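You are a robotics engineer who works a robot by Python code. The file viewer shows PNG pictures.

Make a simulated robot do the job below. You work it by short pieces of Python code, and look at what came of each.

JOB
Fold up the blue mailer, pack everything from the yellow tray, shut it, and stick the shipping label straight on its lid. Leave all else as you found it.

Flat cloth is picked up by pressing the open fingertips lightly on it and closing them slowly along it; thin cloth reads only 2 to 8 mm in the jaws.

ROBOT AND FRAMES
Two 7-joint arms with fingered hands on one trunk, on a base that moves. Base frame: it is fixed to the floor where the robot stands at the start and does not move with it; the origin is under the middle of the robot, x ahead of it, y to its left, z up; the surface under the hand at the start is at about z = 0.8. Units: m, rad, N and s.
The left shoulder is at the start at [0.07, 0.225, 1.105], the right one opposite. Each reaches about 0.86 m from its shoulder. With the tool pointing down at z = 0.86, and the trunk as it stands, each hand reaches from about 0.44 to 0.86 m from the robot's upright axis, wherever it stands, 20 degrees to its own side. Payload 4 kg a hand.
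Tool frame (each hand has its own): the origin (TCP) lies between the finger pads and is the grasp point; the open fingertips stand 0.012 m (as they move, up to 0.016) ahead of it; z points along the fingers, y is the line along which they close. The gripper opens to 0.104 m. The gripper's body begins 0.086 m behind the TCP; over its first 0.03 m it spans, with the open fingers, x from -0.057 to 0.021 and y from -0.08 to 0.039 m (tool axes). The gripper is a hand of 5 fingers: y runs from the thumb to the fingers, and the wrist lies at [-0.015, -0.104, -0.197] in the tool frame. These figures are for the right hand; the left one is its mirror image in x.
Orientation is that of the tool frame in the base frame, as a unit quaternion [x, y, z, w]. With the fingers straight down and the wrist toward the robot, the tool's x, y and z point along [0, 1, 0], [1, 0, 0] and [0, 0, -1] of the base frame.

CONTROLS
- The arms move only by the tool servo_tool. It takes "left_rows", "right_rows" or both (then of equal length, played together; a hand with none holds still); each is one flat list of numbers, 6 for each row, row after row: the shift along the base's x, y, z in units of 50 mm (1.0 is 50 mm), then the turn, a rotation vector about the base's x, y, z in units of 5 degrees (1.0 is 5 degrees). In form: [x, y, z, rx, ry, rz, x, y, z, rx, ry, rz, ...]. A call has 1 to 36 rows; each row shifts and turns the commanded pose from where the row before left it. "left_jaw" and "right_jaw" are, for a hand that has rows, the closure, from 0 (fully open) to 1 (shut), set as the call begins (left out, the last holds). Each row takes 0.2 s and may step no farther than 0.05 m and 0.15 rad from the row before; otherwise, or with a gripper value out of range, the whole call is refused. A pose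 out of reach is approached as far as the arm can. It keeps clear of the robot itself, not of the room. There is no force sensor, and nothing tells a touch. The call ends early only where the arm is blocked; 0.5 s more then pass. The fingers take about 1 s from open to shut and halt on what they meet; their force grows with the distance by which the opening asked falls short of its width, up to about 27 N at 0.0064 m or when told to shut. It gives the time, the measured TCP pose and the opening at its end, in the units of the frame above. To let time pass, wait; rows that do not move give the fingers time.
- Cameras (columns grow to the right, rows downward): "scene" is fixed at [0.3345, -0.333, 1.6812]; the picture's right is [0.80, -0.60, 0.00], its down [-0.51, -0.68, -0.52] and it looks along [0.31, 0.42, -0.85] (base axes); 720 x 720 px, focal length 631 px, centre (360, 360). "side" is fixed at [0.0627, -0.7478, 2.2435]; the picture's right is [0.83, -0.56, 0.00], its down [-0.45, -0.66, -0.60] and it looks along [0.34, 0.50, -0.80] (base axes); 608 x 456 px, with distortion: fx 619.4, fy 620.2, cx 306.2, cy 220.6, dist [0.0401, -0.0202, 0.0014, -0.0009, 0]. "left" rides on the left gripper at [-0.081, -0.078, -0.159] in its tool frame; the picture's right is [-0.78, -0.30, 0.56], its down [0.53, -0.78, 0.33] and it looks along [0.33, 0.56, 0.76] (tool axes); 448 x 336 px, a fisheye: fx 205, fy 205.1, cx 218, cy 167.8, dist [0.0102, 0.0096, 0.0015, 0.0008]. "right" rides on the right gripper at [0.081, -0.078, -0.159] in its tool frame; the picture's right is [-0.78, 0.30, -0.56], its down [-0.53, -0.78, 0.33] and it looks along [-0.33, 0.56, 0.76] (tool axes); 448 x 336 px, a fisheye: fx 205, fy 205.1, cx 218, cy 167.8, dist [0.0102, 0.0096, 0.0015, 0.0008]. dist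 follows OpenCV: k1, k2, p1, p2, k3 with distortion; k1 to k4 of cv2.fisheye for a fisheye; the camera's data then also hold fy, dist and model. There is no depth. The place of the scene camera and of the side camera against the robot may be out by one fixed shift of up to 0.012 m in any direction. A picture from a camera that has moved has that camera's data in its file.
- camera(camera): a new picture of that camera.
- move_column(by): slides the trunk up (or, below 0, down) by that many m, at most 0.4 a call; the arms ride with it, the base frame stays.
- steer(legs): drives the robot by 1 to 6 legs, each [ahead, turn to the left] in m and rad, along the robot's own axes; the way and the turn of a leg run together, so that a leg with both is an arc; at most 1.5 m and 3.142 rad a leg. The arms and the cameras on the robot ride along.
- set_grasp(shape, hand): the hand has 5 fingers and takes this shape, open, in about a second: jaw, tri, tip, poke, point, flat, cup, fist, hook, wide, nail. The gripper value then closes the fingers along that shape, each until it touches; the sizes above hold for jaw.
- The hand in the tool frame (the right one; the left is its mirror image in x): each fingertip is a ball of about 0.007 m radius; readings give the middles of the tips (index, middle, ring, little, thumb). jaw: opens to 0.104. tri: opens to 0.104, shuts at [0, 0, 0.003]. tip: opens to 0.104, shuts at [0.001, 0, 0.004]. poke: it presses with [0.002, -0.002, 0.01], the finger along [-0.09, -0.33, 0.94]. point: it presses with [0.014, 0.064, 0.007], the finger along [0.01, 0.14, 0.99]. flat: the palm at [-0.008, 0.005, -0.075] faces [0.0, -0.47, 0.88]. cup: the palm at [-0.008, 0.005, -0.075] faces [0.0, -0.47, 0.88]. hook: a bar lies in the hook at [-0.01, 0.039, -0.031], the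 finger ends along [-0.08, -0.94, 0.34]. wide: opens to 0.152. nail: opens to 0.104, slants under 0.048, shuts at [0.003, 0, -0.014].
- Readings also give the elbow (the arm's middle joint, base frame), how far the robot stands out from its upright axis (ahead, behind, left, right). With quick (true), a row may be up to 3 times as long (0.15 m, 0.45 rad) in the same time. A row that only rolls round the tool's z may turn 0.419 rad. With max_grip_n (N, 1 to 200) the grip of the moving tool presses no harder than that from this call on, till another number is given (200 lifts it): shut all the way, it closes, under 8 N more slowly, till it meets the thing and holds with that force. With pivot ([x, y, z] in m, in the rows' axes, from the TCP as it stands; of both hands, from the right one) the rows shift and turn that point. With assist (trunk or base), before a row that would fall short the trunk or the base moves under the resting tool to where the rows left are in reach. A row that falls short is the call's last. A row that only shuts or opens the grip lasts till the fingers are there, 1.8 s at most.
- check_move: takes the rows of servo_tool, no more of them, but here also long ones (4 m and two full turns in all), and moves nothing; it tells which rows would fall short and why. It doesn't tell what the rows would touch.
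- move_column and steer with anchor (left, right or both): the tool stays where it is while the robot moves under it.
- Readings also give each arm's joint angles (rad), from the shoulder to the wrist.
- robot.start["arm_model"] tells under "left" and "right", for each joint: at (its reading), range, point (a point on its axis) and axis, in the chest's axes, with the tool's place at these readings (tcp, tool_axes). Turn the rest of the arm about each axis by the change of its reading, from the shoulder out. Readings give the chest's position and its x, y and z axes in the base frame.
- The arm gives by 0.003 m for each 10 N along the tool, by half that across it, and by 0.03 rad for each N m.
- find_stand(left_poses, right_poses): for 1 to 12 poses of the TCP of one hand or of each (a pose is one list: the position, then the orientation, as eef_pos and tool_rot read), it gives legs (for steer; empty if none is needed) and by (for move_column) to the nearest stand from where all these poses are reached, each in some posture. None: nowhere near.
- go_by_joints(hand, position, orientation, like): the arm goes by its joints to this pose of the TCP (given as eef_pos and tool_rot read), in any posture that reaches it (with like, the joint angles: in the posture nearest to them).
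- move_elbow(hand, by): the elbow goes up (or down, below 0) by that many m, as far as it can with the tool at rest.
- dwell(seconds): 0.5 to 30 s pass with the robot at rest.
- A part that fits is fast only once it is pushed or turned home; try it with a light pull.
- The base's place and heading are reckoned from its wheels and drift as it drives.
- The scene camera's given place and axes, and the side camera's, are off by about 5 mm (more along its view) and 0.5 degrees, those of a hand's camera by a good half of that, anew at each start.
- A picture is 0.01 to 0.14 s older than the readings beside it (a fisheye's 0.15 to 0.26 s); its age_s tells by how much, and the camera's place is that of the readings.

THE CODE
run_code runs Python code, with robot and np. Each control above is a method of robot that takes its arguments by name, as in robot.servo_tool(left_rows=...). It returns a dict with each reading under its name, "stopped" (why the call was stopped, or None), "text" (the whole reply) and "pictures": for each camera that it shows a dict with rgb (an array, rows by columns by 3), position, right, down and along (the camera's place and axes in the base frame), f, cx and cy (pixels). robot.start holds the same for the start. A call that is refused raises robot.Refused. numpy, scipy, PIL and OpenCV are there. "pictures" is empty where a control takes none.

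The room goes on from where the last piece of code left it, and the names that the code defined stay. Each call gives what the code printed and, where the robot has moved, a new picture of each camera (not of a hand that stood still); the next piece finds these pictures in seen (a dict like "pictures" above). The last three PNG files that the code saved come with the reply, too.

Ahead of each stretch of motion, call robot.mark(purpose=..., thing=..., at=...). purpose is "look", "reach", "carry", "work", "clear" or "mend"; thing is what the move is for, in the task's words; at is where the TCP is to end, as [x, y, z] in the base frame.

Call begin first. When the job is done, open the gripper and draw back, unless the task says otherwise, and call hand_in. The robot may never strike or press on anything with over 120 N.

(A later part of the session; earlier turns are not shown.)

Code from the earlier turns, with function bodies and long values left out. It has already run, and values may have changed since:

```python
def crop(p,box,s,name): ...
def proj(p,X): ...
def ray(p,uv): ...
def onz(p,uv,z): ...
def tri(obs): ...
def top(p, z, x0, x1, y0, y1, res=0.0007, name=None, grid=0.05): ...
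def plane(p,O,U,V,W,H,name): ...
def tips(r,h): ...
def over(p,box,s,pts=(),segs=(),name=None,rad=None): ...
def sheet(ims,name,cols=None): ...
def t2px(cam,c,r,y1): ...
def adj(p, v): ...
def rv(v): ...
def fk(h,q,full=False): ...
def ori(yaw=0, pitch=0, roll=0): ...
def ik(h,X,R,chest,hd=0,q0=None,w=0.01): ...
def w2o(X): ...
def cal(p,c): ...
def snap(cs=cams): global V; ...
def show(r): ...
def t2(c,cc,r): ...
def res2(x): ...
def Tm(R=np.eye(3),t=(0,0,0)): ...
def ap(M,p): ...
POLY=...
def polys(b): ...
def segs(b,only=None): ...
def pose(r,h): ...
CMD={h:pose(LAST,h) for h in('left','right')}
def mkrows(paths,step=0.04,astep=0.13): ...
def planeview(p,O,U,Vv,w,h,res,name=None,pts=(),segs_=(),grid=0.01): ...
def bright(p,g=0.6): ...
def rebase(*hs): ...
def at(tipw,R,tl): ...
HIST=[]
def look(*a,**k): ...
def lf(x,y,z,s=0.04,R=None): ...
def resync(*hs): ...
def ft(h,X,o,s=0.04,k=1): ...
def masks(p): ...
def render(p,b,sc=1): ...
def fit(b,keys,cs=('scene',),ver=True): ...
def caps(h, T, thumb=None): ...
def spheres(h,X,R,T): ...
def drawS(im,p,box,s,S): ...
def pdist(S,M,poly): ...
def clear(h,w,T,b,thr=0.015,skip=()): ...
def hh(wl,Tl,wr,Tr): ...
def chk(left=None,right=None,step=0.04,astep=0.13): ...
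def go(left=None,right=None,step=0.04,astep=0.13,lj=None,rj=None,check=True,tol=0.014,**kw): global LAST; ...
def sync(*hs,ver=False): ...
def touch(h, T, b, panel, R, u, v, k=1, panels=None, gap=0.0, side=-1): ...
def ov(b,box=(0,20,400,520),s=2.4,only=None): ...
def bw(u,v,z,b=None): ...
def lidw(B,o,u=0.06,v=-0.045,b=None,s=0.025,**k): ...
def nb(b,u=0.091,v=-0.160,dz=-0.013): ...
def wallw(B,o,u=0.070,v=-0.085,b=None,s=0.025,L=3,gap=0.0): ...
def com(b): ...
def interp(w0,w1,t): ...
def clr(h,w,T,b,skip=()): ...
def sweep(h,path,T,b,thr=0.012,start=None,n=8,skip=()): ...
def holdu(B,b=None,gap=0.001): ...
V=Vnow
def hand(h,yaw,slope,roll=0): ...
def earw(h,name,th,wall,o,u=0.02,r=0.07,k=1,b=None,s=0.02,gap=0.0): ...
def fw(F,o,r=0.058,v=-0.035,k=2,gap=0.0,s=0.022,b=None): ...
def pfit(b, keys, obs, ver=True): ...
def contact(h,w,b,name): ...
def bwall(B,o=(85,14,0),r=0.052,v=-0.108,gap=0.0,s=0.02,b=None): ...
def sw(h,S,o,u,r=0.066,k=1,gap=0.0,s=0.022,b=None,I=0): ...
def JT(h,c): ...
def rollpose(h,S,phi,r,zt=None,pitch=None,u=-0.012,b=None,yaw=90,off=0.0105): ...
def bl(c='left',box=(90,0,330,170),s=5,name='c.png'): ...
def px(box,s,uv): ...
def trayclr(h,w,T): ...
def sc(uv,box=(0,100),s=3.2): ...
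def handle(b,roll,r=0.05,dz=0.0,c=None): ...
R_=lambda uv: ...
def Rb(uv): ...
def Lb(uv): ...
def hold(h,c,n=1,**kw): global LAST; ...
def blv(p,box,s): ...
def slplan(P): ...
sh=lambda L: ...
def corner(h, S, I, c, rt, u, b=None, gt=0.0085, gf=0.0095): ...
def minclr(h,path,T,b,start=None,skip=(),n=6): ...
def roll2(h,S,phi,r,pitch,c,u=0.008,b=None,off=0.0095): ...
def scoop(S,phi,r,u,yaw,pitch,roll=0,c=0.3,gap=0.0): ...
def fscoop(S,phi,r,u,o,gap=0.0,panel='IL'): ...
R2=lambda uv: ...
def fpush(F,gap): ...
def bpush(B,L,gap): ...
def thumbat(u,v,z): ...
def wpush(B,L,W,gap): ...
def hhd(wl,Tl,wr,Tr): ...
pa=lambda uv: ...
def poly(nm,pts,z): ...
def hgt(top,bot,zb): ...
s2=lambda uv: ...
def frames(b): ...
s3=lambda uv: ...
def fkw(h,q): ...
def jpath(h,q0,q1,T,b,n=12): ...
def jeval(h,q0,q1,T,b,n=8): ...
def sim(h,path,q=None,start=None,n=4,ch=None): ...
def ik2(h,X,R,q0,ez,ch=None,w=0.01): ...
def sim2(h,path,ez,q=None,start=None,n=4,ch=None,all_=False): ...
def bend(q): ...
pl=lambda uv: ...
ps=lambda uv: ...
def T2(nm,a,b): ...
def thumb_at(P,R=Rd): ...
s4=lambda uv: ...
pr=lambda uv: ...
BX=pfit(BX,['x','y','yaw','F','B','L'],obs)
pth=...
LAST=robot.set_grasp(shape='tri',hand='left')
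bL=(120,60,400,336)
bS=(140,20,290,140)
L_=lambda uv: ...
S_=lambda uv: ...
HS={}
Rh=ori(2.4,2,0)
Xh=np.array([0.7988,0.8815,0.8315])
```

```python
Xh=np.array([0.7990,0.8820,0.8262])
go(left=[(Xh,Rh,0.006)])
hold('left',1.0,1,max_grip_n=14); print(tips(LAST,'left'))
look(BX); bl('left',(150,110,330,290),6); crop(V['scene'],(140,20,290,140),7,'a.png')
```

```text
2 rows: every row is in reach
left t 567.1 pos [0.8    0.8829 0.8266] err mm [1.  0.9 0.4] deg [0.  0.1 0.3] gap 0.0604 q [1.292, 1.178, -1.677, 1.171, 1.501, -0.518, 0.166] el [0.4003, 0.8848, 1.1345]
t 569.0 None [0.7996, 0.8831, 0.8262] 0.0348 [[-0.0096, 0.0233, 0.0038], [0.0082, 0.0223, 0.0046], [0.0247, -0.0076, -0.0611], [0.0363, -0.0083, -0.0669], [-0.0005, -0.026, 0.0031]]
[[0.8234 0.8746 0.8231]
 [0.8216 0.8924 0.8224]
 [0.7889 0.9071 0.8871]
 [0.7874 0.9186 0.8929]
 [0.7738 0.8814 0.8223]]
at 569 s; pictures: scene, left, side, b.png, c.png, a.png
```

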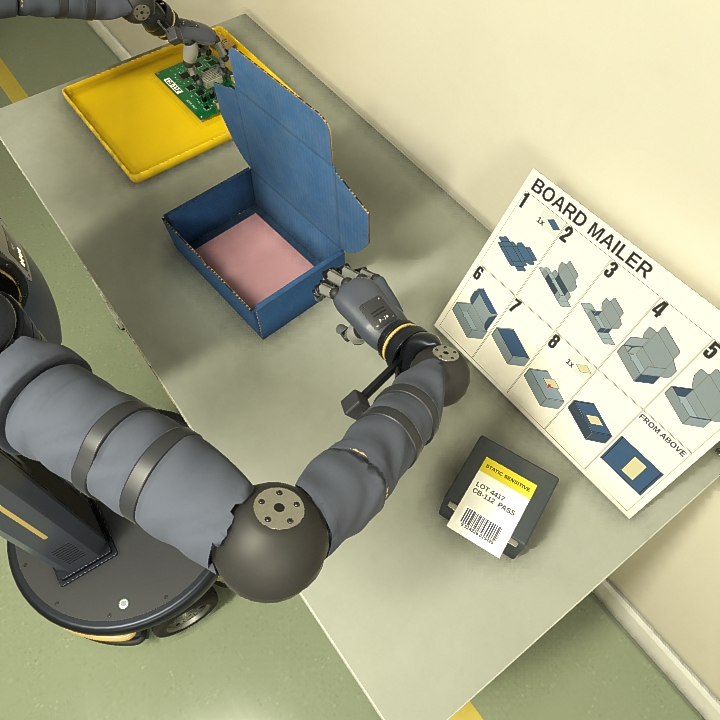

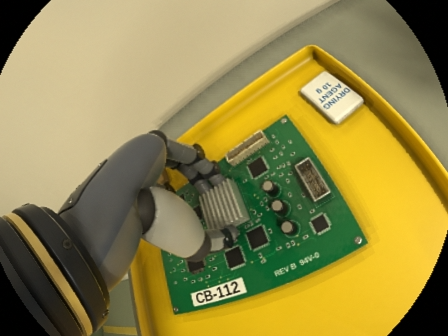

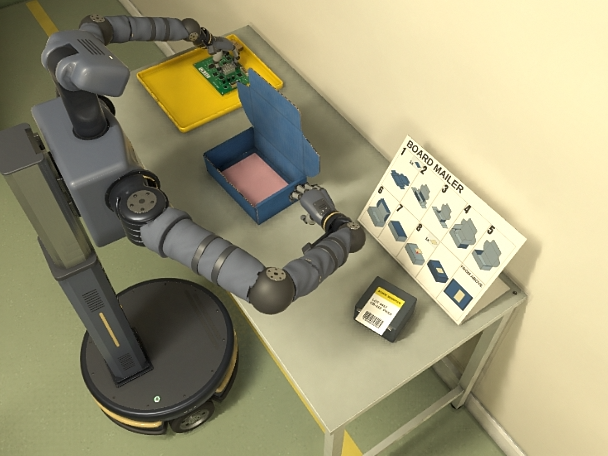

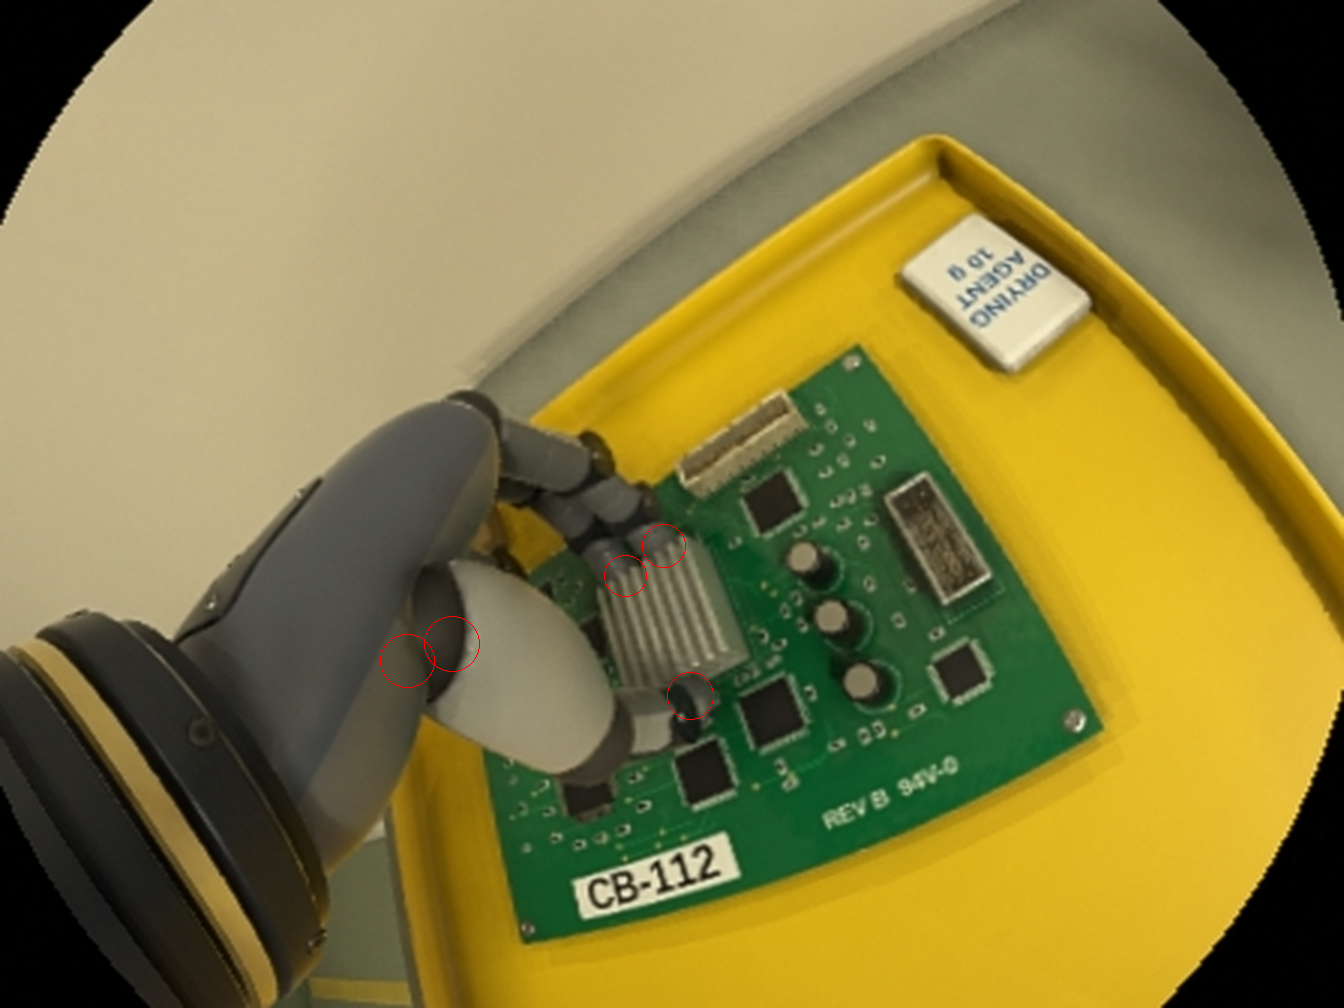

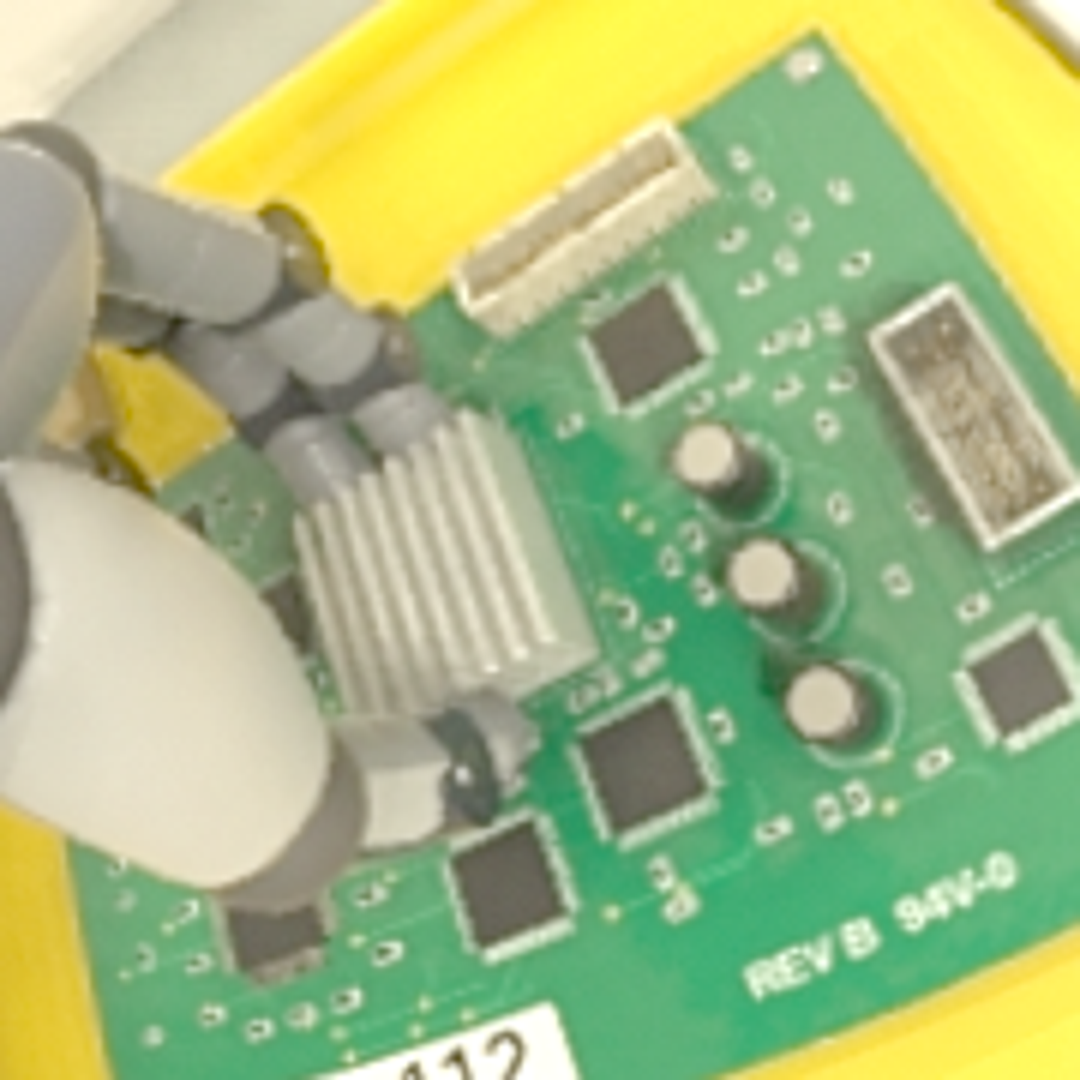

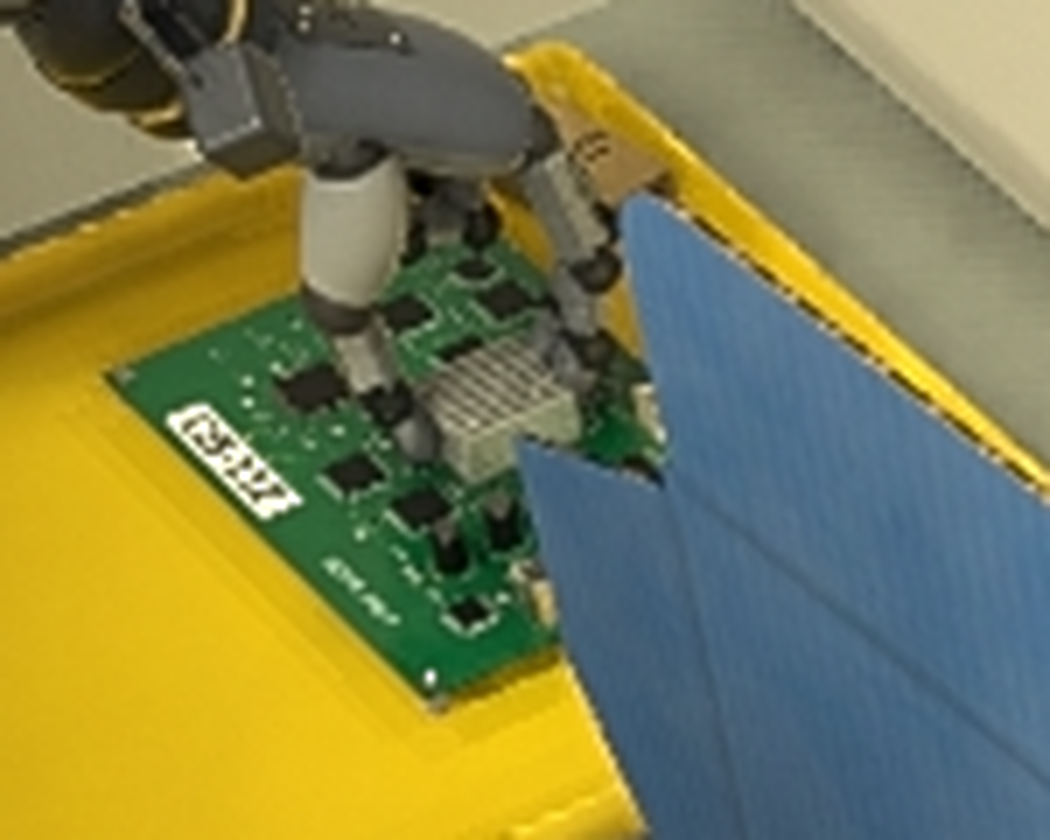

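```python
Xg,Rg=pose(LAST,'left')
BC=[onz(V['left'],((a+.5)/3-.5,(b+.5)/3-.5),0.8128) for a,b in [(861,344),(1104,729),(523,943)]]
BC.append(BC[0]+BC[2]-BC[1]); BC=np.array(BC); print(BC, BC.mean(0))
BCt=(BC-Xg)@Rg; print(BCt)
robot.mark(purpose='carry',thing='circuit board into the mailer',at=[0.63,0.382,0.835])
go(left=[(Xh+[0,0,0.016],Rh,0.008),(Xh+[-0.015,-0.003,0.05],Rh,0.018)])
look(BX); X,R=pose(LAST,'left'); Q=X+BCt@R.T; sg=[(Q[i],Q[(i+1)%4]) for i in range(4)]
over(V['left'],(0,0,448,336),3,tips(LAST,'left'),sg,'b.png',rad=.007); over(V['scene'],(110,0,290,150),6,tips(LAST,'left'),sg,'a.png',rad=.007)
```

```text
[[0.8572 0.7871 0.8128]
 [0.7183 0.7821 0.8128]
 [0.7109 0.9824 0.8128]
 [0.8498 0.9874 0.8128]] [0.7841 0.8848 0.8128]
[[-0.0986  0.0526  0.0148]
 [-0.0971 -0.0863  0.0103]
 [ 0.1033 -0.0843  0.011 ]
 [ 0.1018  0.0546  0.0155]]
5 rows: every row is in reach
left t 570.5 pos [0.786  0.8824 0.8767] err mm [2.  3.4 0.5] deg [0.2 0.1 0.3] gap 0.035 q [1.435, 1.274, -1.716, 1.318, 1.449, -0.625, 0.23] el [0.3723, 0.8962, 1.1542]
at 571 s; pictures: scene, left, side, c.png, b.png, a.png
```

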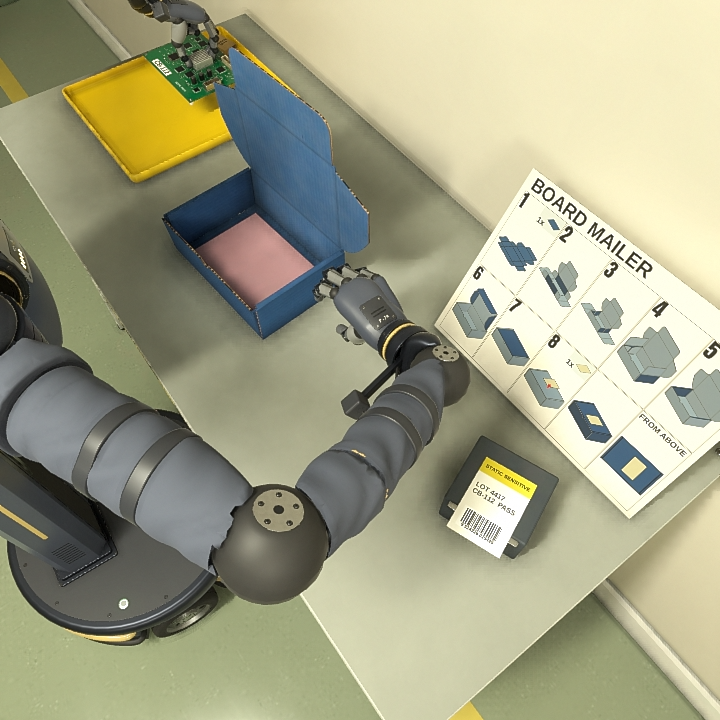

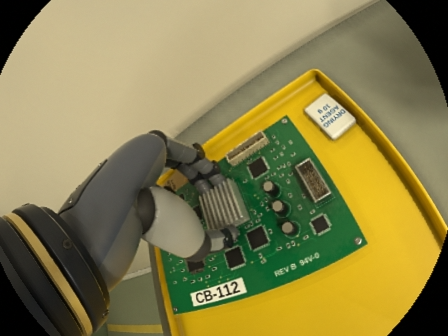

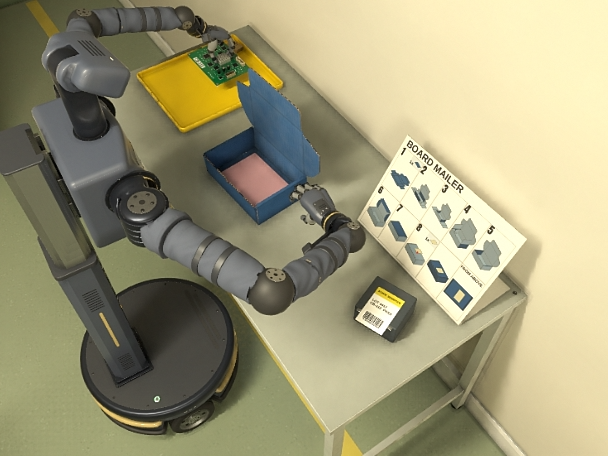

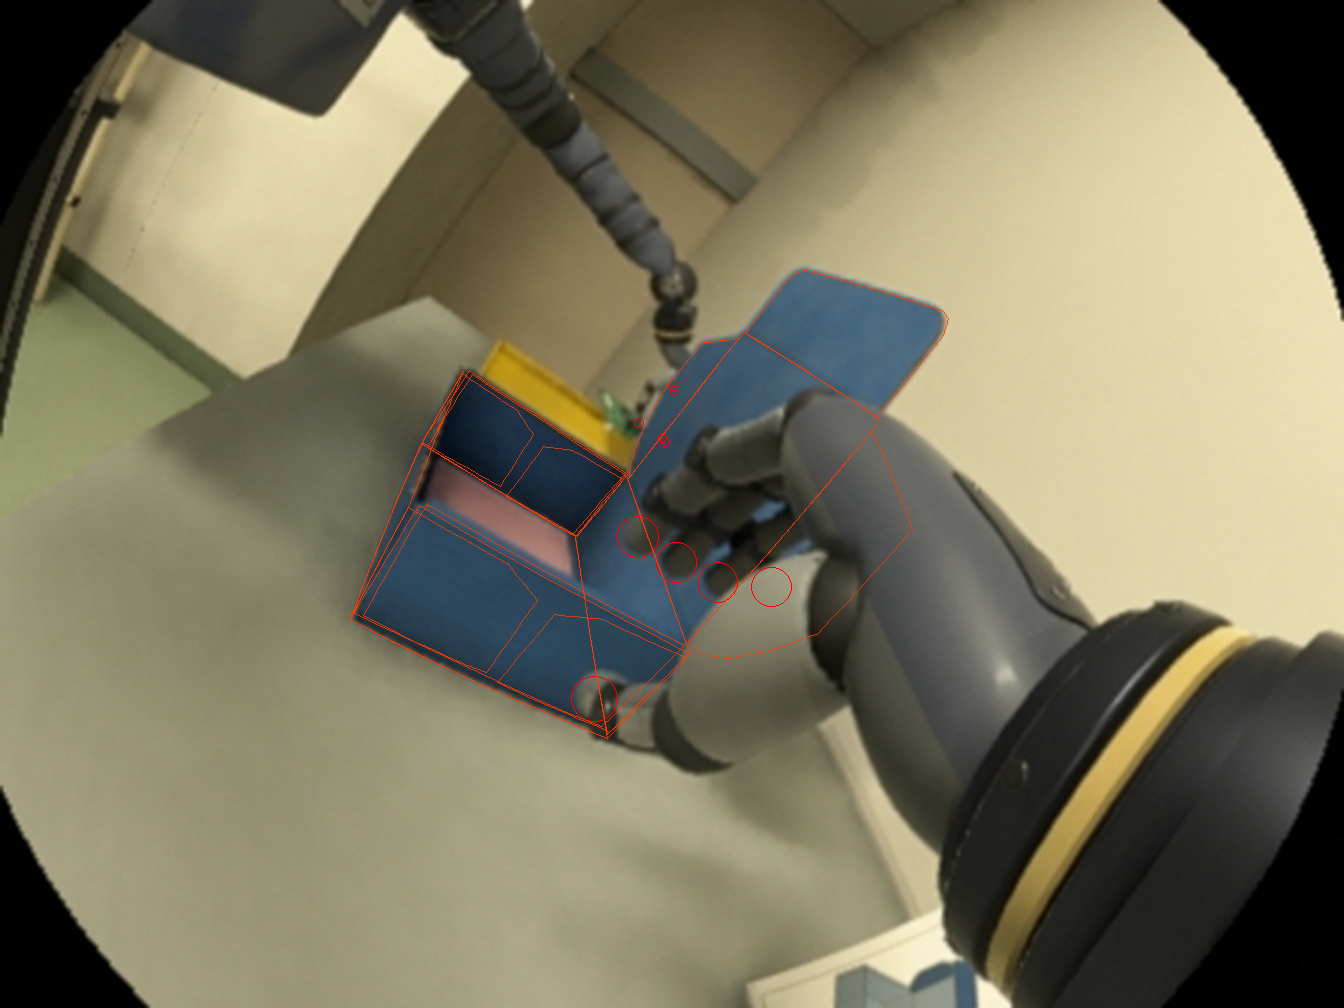

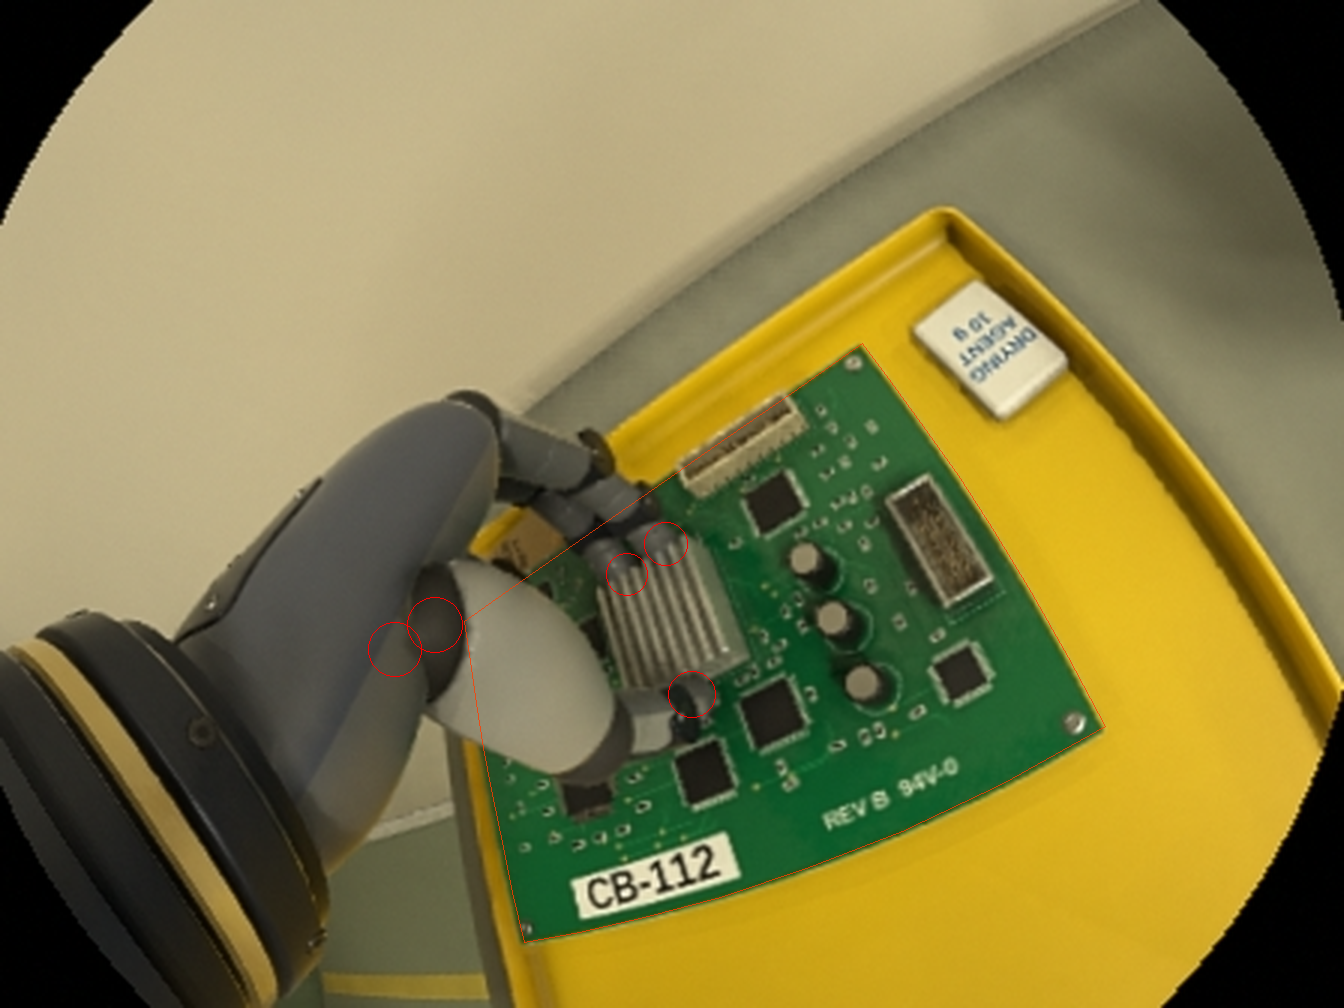

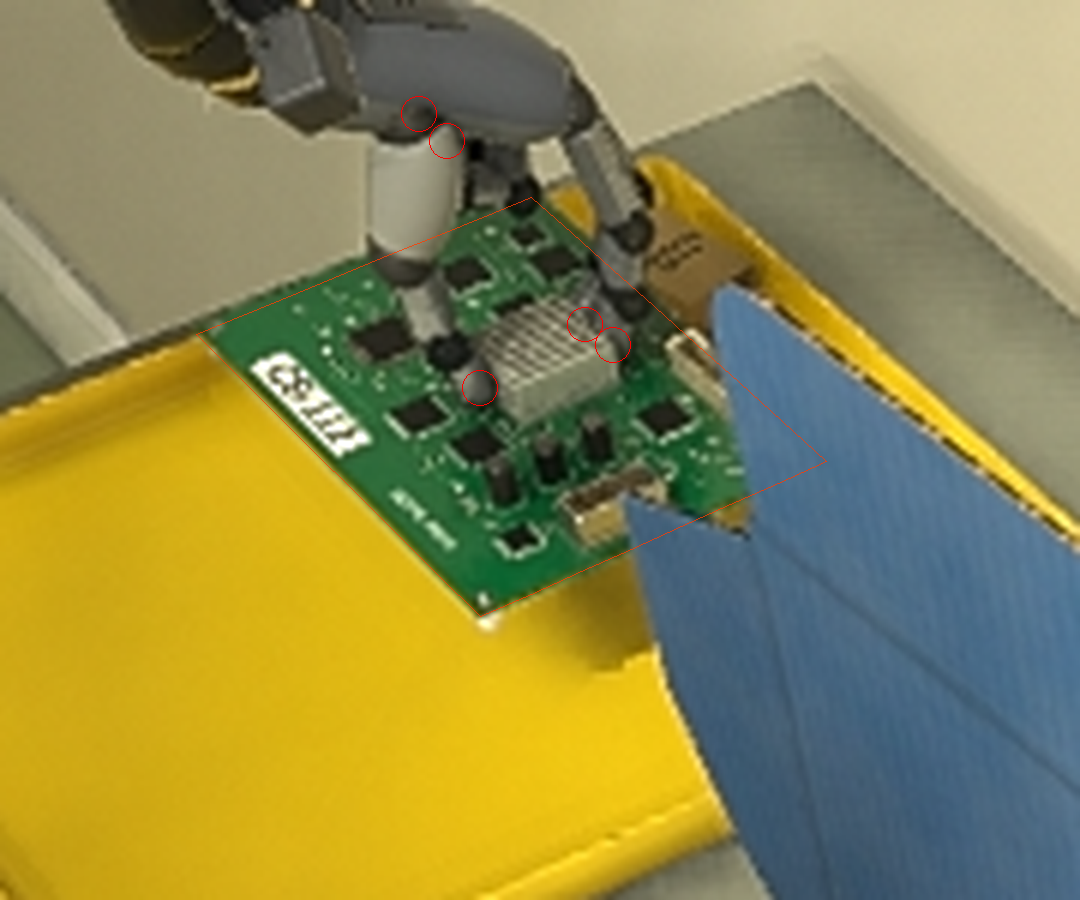

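```python
Vf=[v for r,v in HIST if abs(r['time_s']-555.5)<0.3][-1]
FC=np.array([onz(Vf['left'],((a+.5)/2-.5,(b+.5)/2-.5),0.8115) for a,b in [(402,413),(610,286),(713,451),(451,576)]])
Mi=np.linalg.inv(frames(BX)['floor']); print(np.round([ap(Mi,x) for x in FC],4), ap(Mi,FC.mean(0)))
TT=np.array(LAST['left_fingertips'])
Rp=ori(5.5,2,0)
def objclr(path,pts_t,b,start=None,n=8,r=0.002):
    w0=start or CMD['left']; G=frames(b)
    for j,w in enumerate(path):
        best={}
        for t in np.linspace(0,1,n+1)[1:]:
            ww=interp(w0,w,t); S=np.c_[ww[0]+pts_t@ww[1].T,np.full(len(pts_t),r)]
            for p in G:
                if p in POLY: best[p]=min(best.get(p,9),pdist(S,G[p],POLY[p])[0].min())
        print('obj',j,{k:round(v*1e3) for k,v in best.items() if v<0.03}); w0=w
edge=np.vstack([BCt[i]+(BCt[(i+1)%4]-BCt[i])*t+[0,0,dz] for i in range(4) for t in np.linspace(0,1,25) for dz in(0,0.008)])
Xp=bw(0.0158,-0.0024,0.8262-0.8045+0.8115)
pth=[(np.array([0.68,0.82,0.905]),ori(3,2,0)),(np.array([0.615,0.735,0.925]),ori(4,1,0)),(np.array([0.603,0.60,0.928]),ori(5,0,0)),(np.array([0.614,0.46,0.926]),ori(5.5,1,0)),(np.array([Xp[0]-0.001,Xp[1],0.918]),Rp)]
objclr(pth+[(Xp,Rp)],edge,BX); sweep('left',pth+[(Xp,Rp)],TT,BX,0.03); sim('left',pth+[(Xp,Rp)]); print(Xp)
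```

```text
[[ 0.0702  0.0967  0.0105]
 [ 0.0696 -0.1019  0.0105]
 [-0.0694 -0.1019  0.0105]
 [-0.0713  0.0979  0.0105]] [-0.0002 -0.0023  0.0105]
obj 0 {}
obj 1 {}
obj 2 {'F': 27, 'L': 27, 'WL': 20, 'EFL': 25, 'EBL': 23, 'SL': 16, 'IL': 17}
obj 3 {'F': 24, 'L': 28, 'WL': 27, 'EFL': 23, 'EBL': 22, 'SL': 15, 'IL': 15}
obj 4 {'F': 23, 'B': 21, 'L': 18, 'WR': 28, 'IR': 27, 'WL': 21, 'EFL': 17, 'EBL': 17, 'SL': 11, 'IL': 11}
obj 5 {'floor': 7, 'F': 18, 'B': 16, 'L': 18, 'WR': 28, 'EFR': 28, 'EBR': 28, 'IR': 25, 'WL': 28, 'EFL': 25, 'EBL': 21, 'SL': 30, 'IL': 24}
l 0 [0.68  0.82  0.905] 
l 1 [0.615 0.735 0.925] 
l 2 [0.603 0.6   0.928] 
l 3 [0.614 0.46  0.926] L:f1 25i@0.8 | WL:f1 24i@0.2 | SL:th 28i@0.6 | IL:th 28i@0.6
l 4 [0.631 0.384 0.918] L:f1 16i@1.0
l 5 [0.632 0.384 0.833] floor:th 18i@1.0 | B:f1 16i@1.0 | L:f1 16i@0.1 | table:th 21@1.0
[0.68  0.82  0.905] [ 1.48  1.57 -1.7   1.9   1.11 -0.77  0.63] 0.0 el [0.28 0.92 1.16]
[0.615 0.735 0.925] [ 1.5   1.64 -1.68  2.28  0.92 -0.99  0.96] 0.0 el [0.26 0.92 1.17]
[0.603 0.6   0.928] [ 1.49  1.24 -1.67  2.45  0.78 -1.37  1.44] 0.0 el [0.38 0.89 1.16]
[0.614 0.46  0.926] [ 1.47  0.68 -1.65  2.32  0.77 -1.66  1.77] 0.0 el [0.52 0.77 1.14]
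[0.631 0.384 0.918] [ 1.45  0.42 -1.65  2.13  0.76 -1.71  1.83] 0.0 el [0.56 0.7  1.13]
[0.632 0.384 0.833] [ 1.32  0.4  -1.79  2.04  0.56 -1.6   1.88] 0.0 el [0.55 0.69 1.09]
[0.6316 0.3841 0.8332]
at 571 s; pictures: none, as the robot has not moved
```

```python
Xp=bw(0.0158,-0.0042,0.8332)
pth[-1]=(np.array([Xp[0]-0.001,Xp[1]+0.004,0.921]),Rp,0.03)
go(left=pth+[(np.array([Xp[0],Xp[1],0.865]),Rp,0.02)],step=0.035)
def ovb(pts_t,box=(140,140,380,360),s=4.5):
    X,R=pose(LAST,'left'); Q=X+pts_t@R.T; sg=[(Q[i],Q[(i+1)%4]) for i in range(4)]+list(segs(BX,None))
    over(V['left'],(0,0,448,336),3,tips(LAST,'left'),sg,'b.png',rad=.007); over(V['scene'],box,s,tips(LAST,'left'),sg,'a.png',rad=.007)
look(BX); ovb(BCt)
```

```text
23 rows: every row is in reach
left t 575.6 pos [0.6316 0.3803 0.8634] err mm [-0.2 -2.  -1.6] deg [-0.  -0.   0.3] gap 0.0349 q [1.358, 0.4, -1.751, 2.065, 0.621, -1.639, 1.871] el [0.554, 0.6907, 1.1072]
at 576 s; pictures: scene, left, side, c.png, b.png, a.png
```

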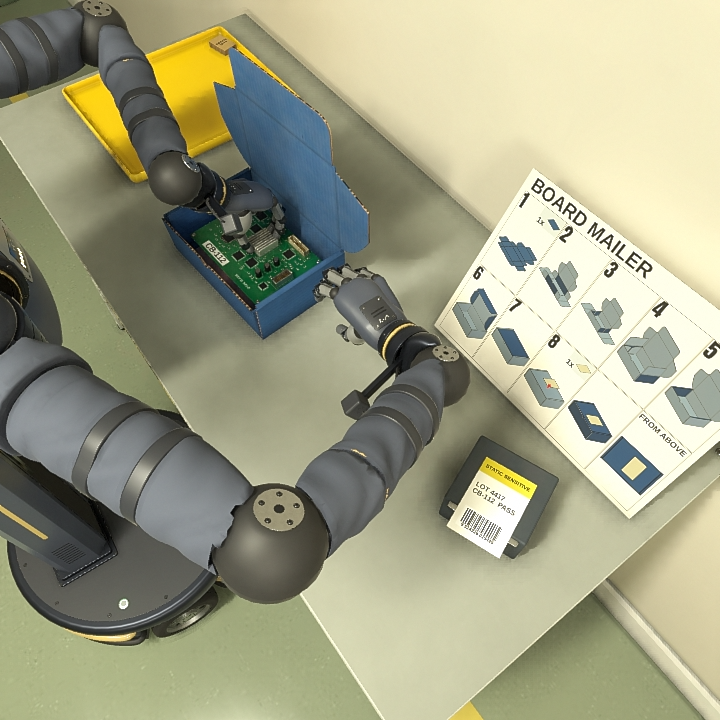

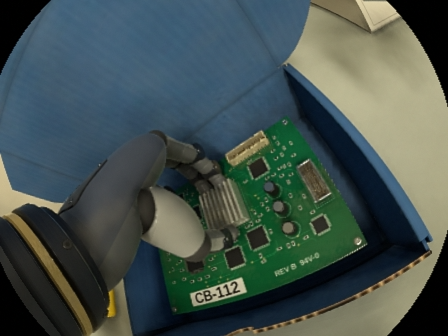

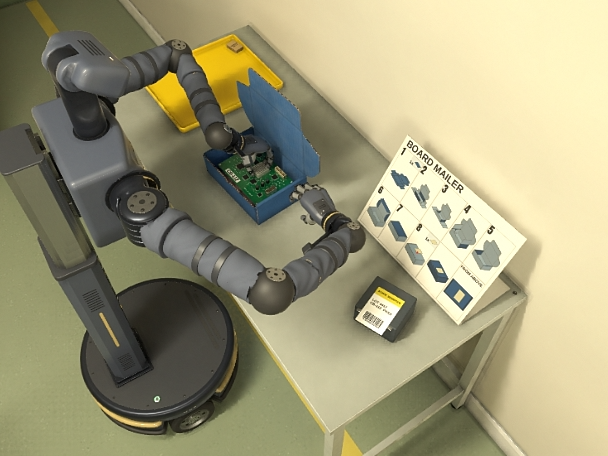

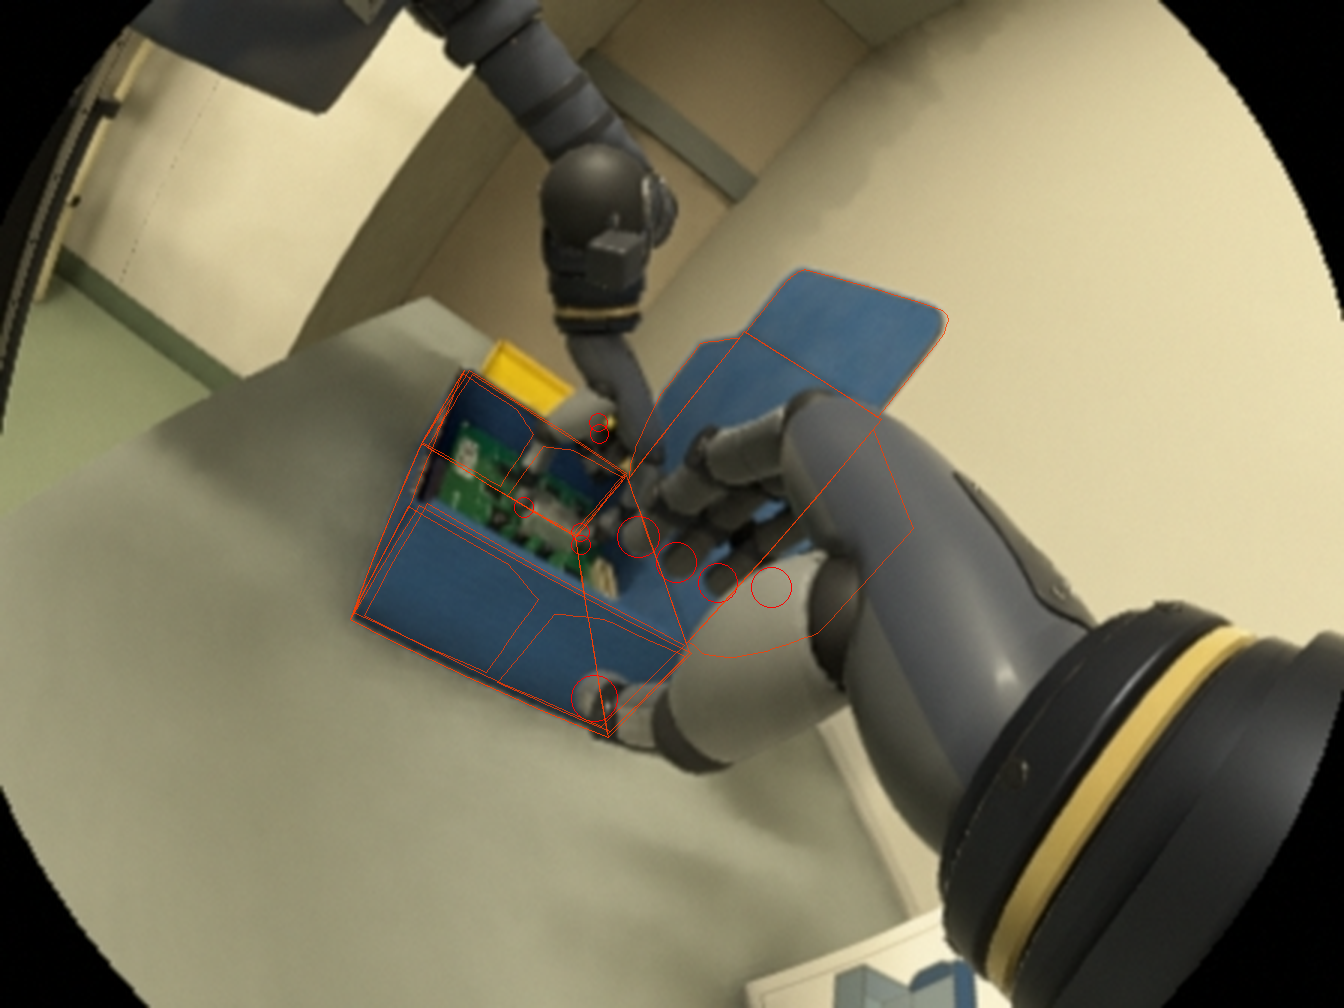

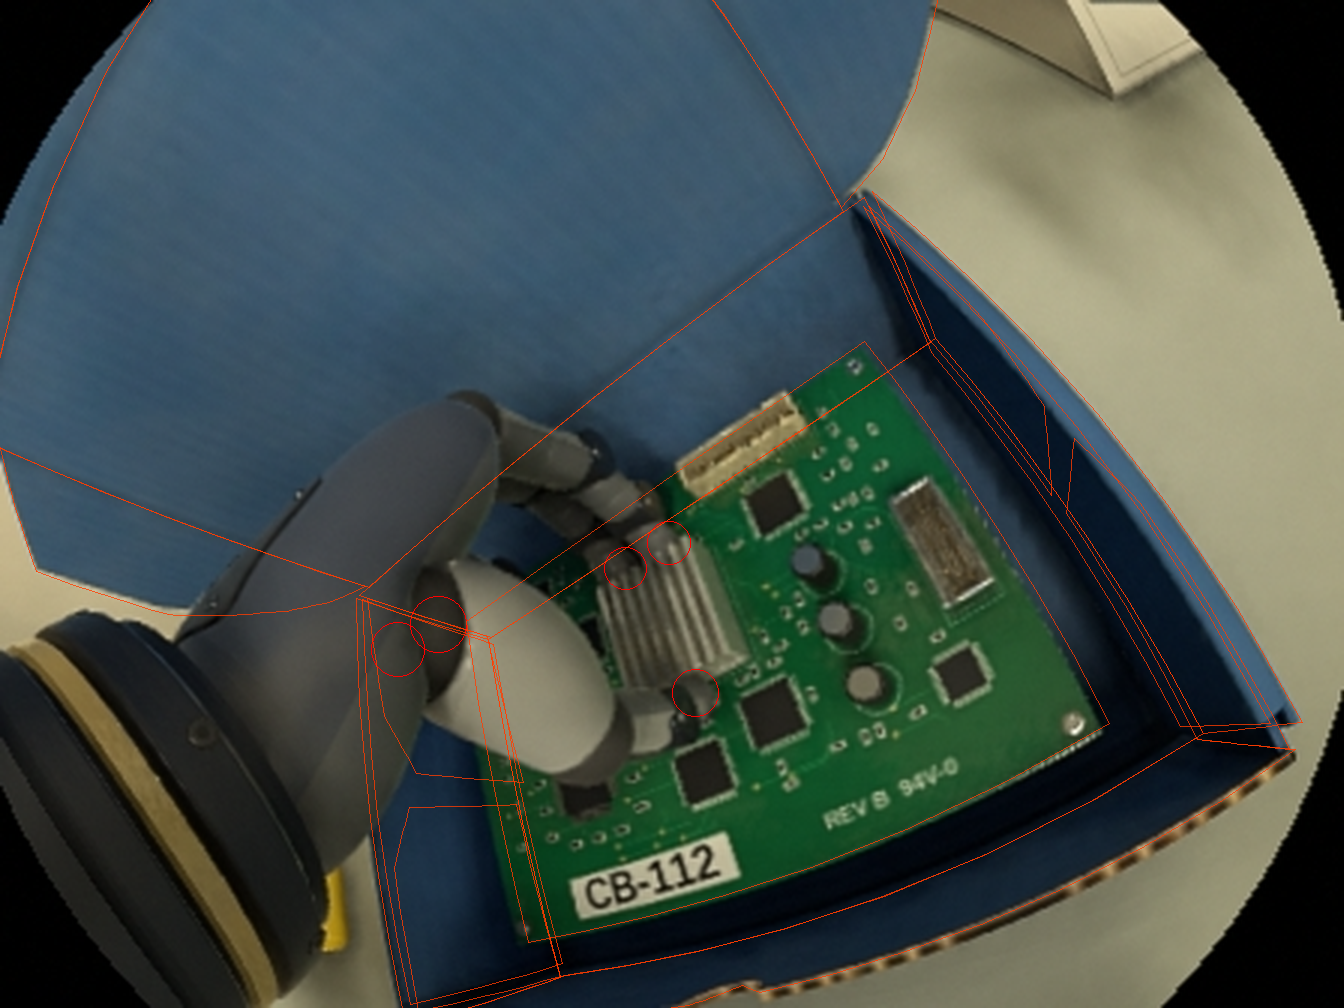

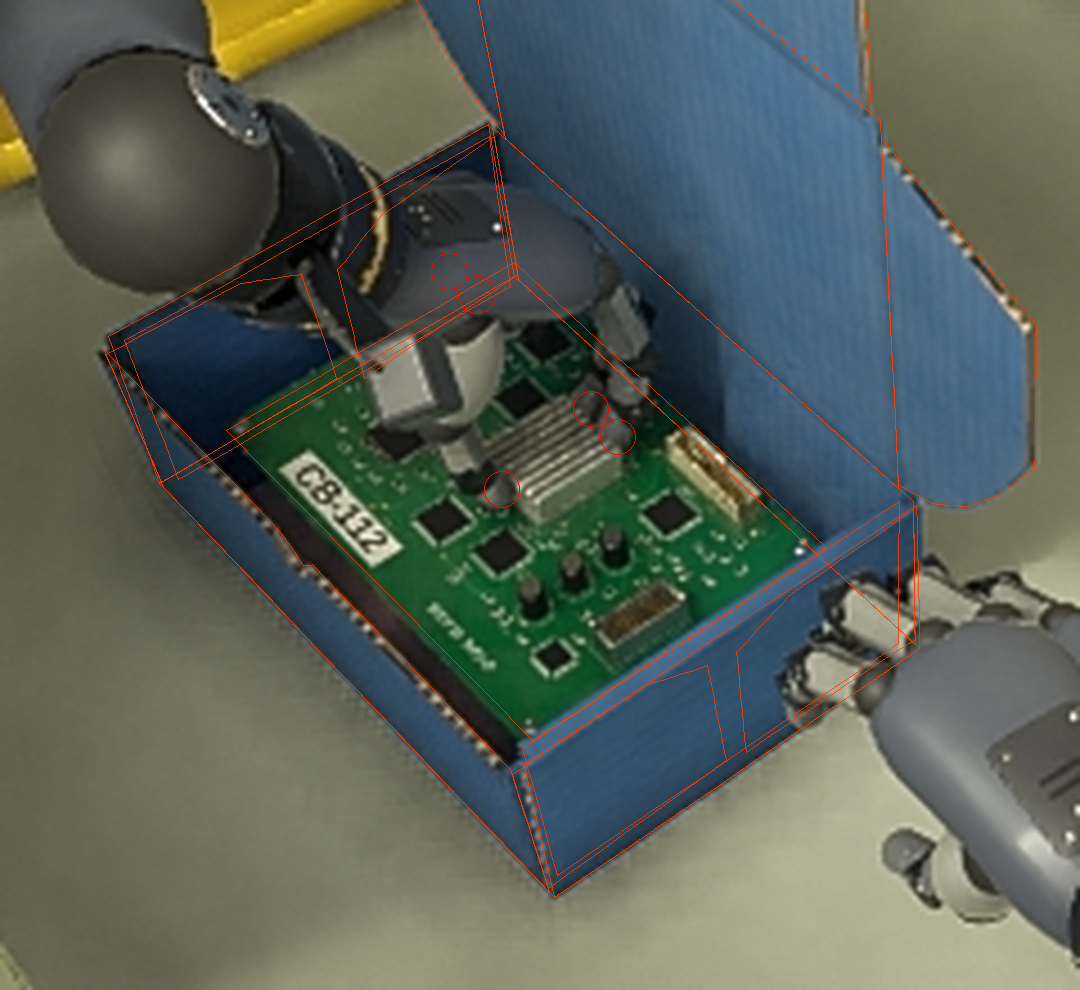

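```python
go(left=[(Xp+[0,0,0.008],Rp,0.012),(Xp+[0,0,-0.0003],Rp,0.005)])
robot.mark(purpose='clear',thing='circuit board',at=[0.615,0.40,0.925])
hold('left',0.5,1)
look(BX); ovb(BCt)
```

```text
4 rows: every row is in reach
left t 576.8 pos [0.6327 0.3801 0.8352] err mm [ 0.9 -2.2  2.3] deg [-0.2  0.1  0.3] gap 0.0349 q [1.304, 0.4, -1.785, 2.023, 0.555, -1.595, 1.878] el [0.5477, 0.6881, 1.0883]
t 578.3 None [0.633, 0.3801, 0.8349] 0.0532 [[-0.0084, 0.0326, 0.0039], [0.0097, 0.0336, 0.0042], [0.0256, -0.0069, -0.056], [0.037, -0.0083, -0.0628], [0.0008, -0.0375, 0.0024]]
at 578 s; pictures: scene, left, side, c.png, b.png, a.png
```

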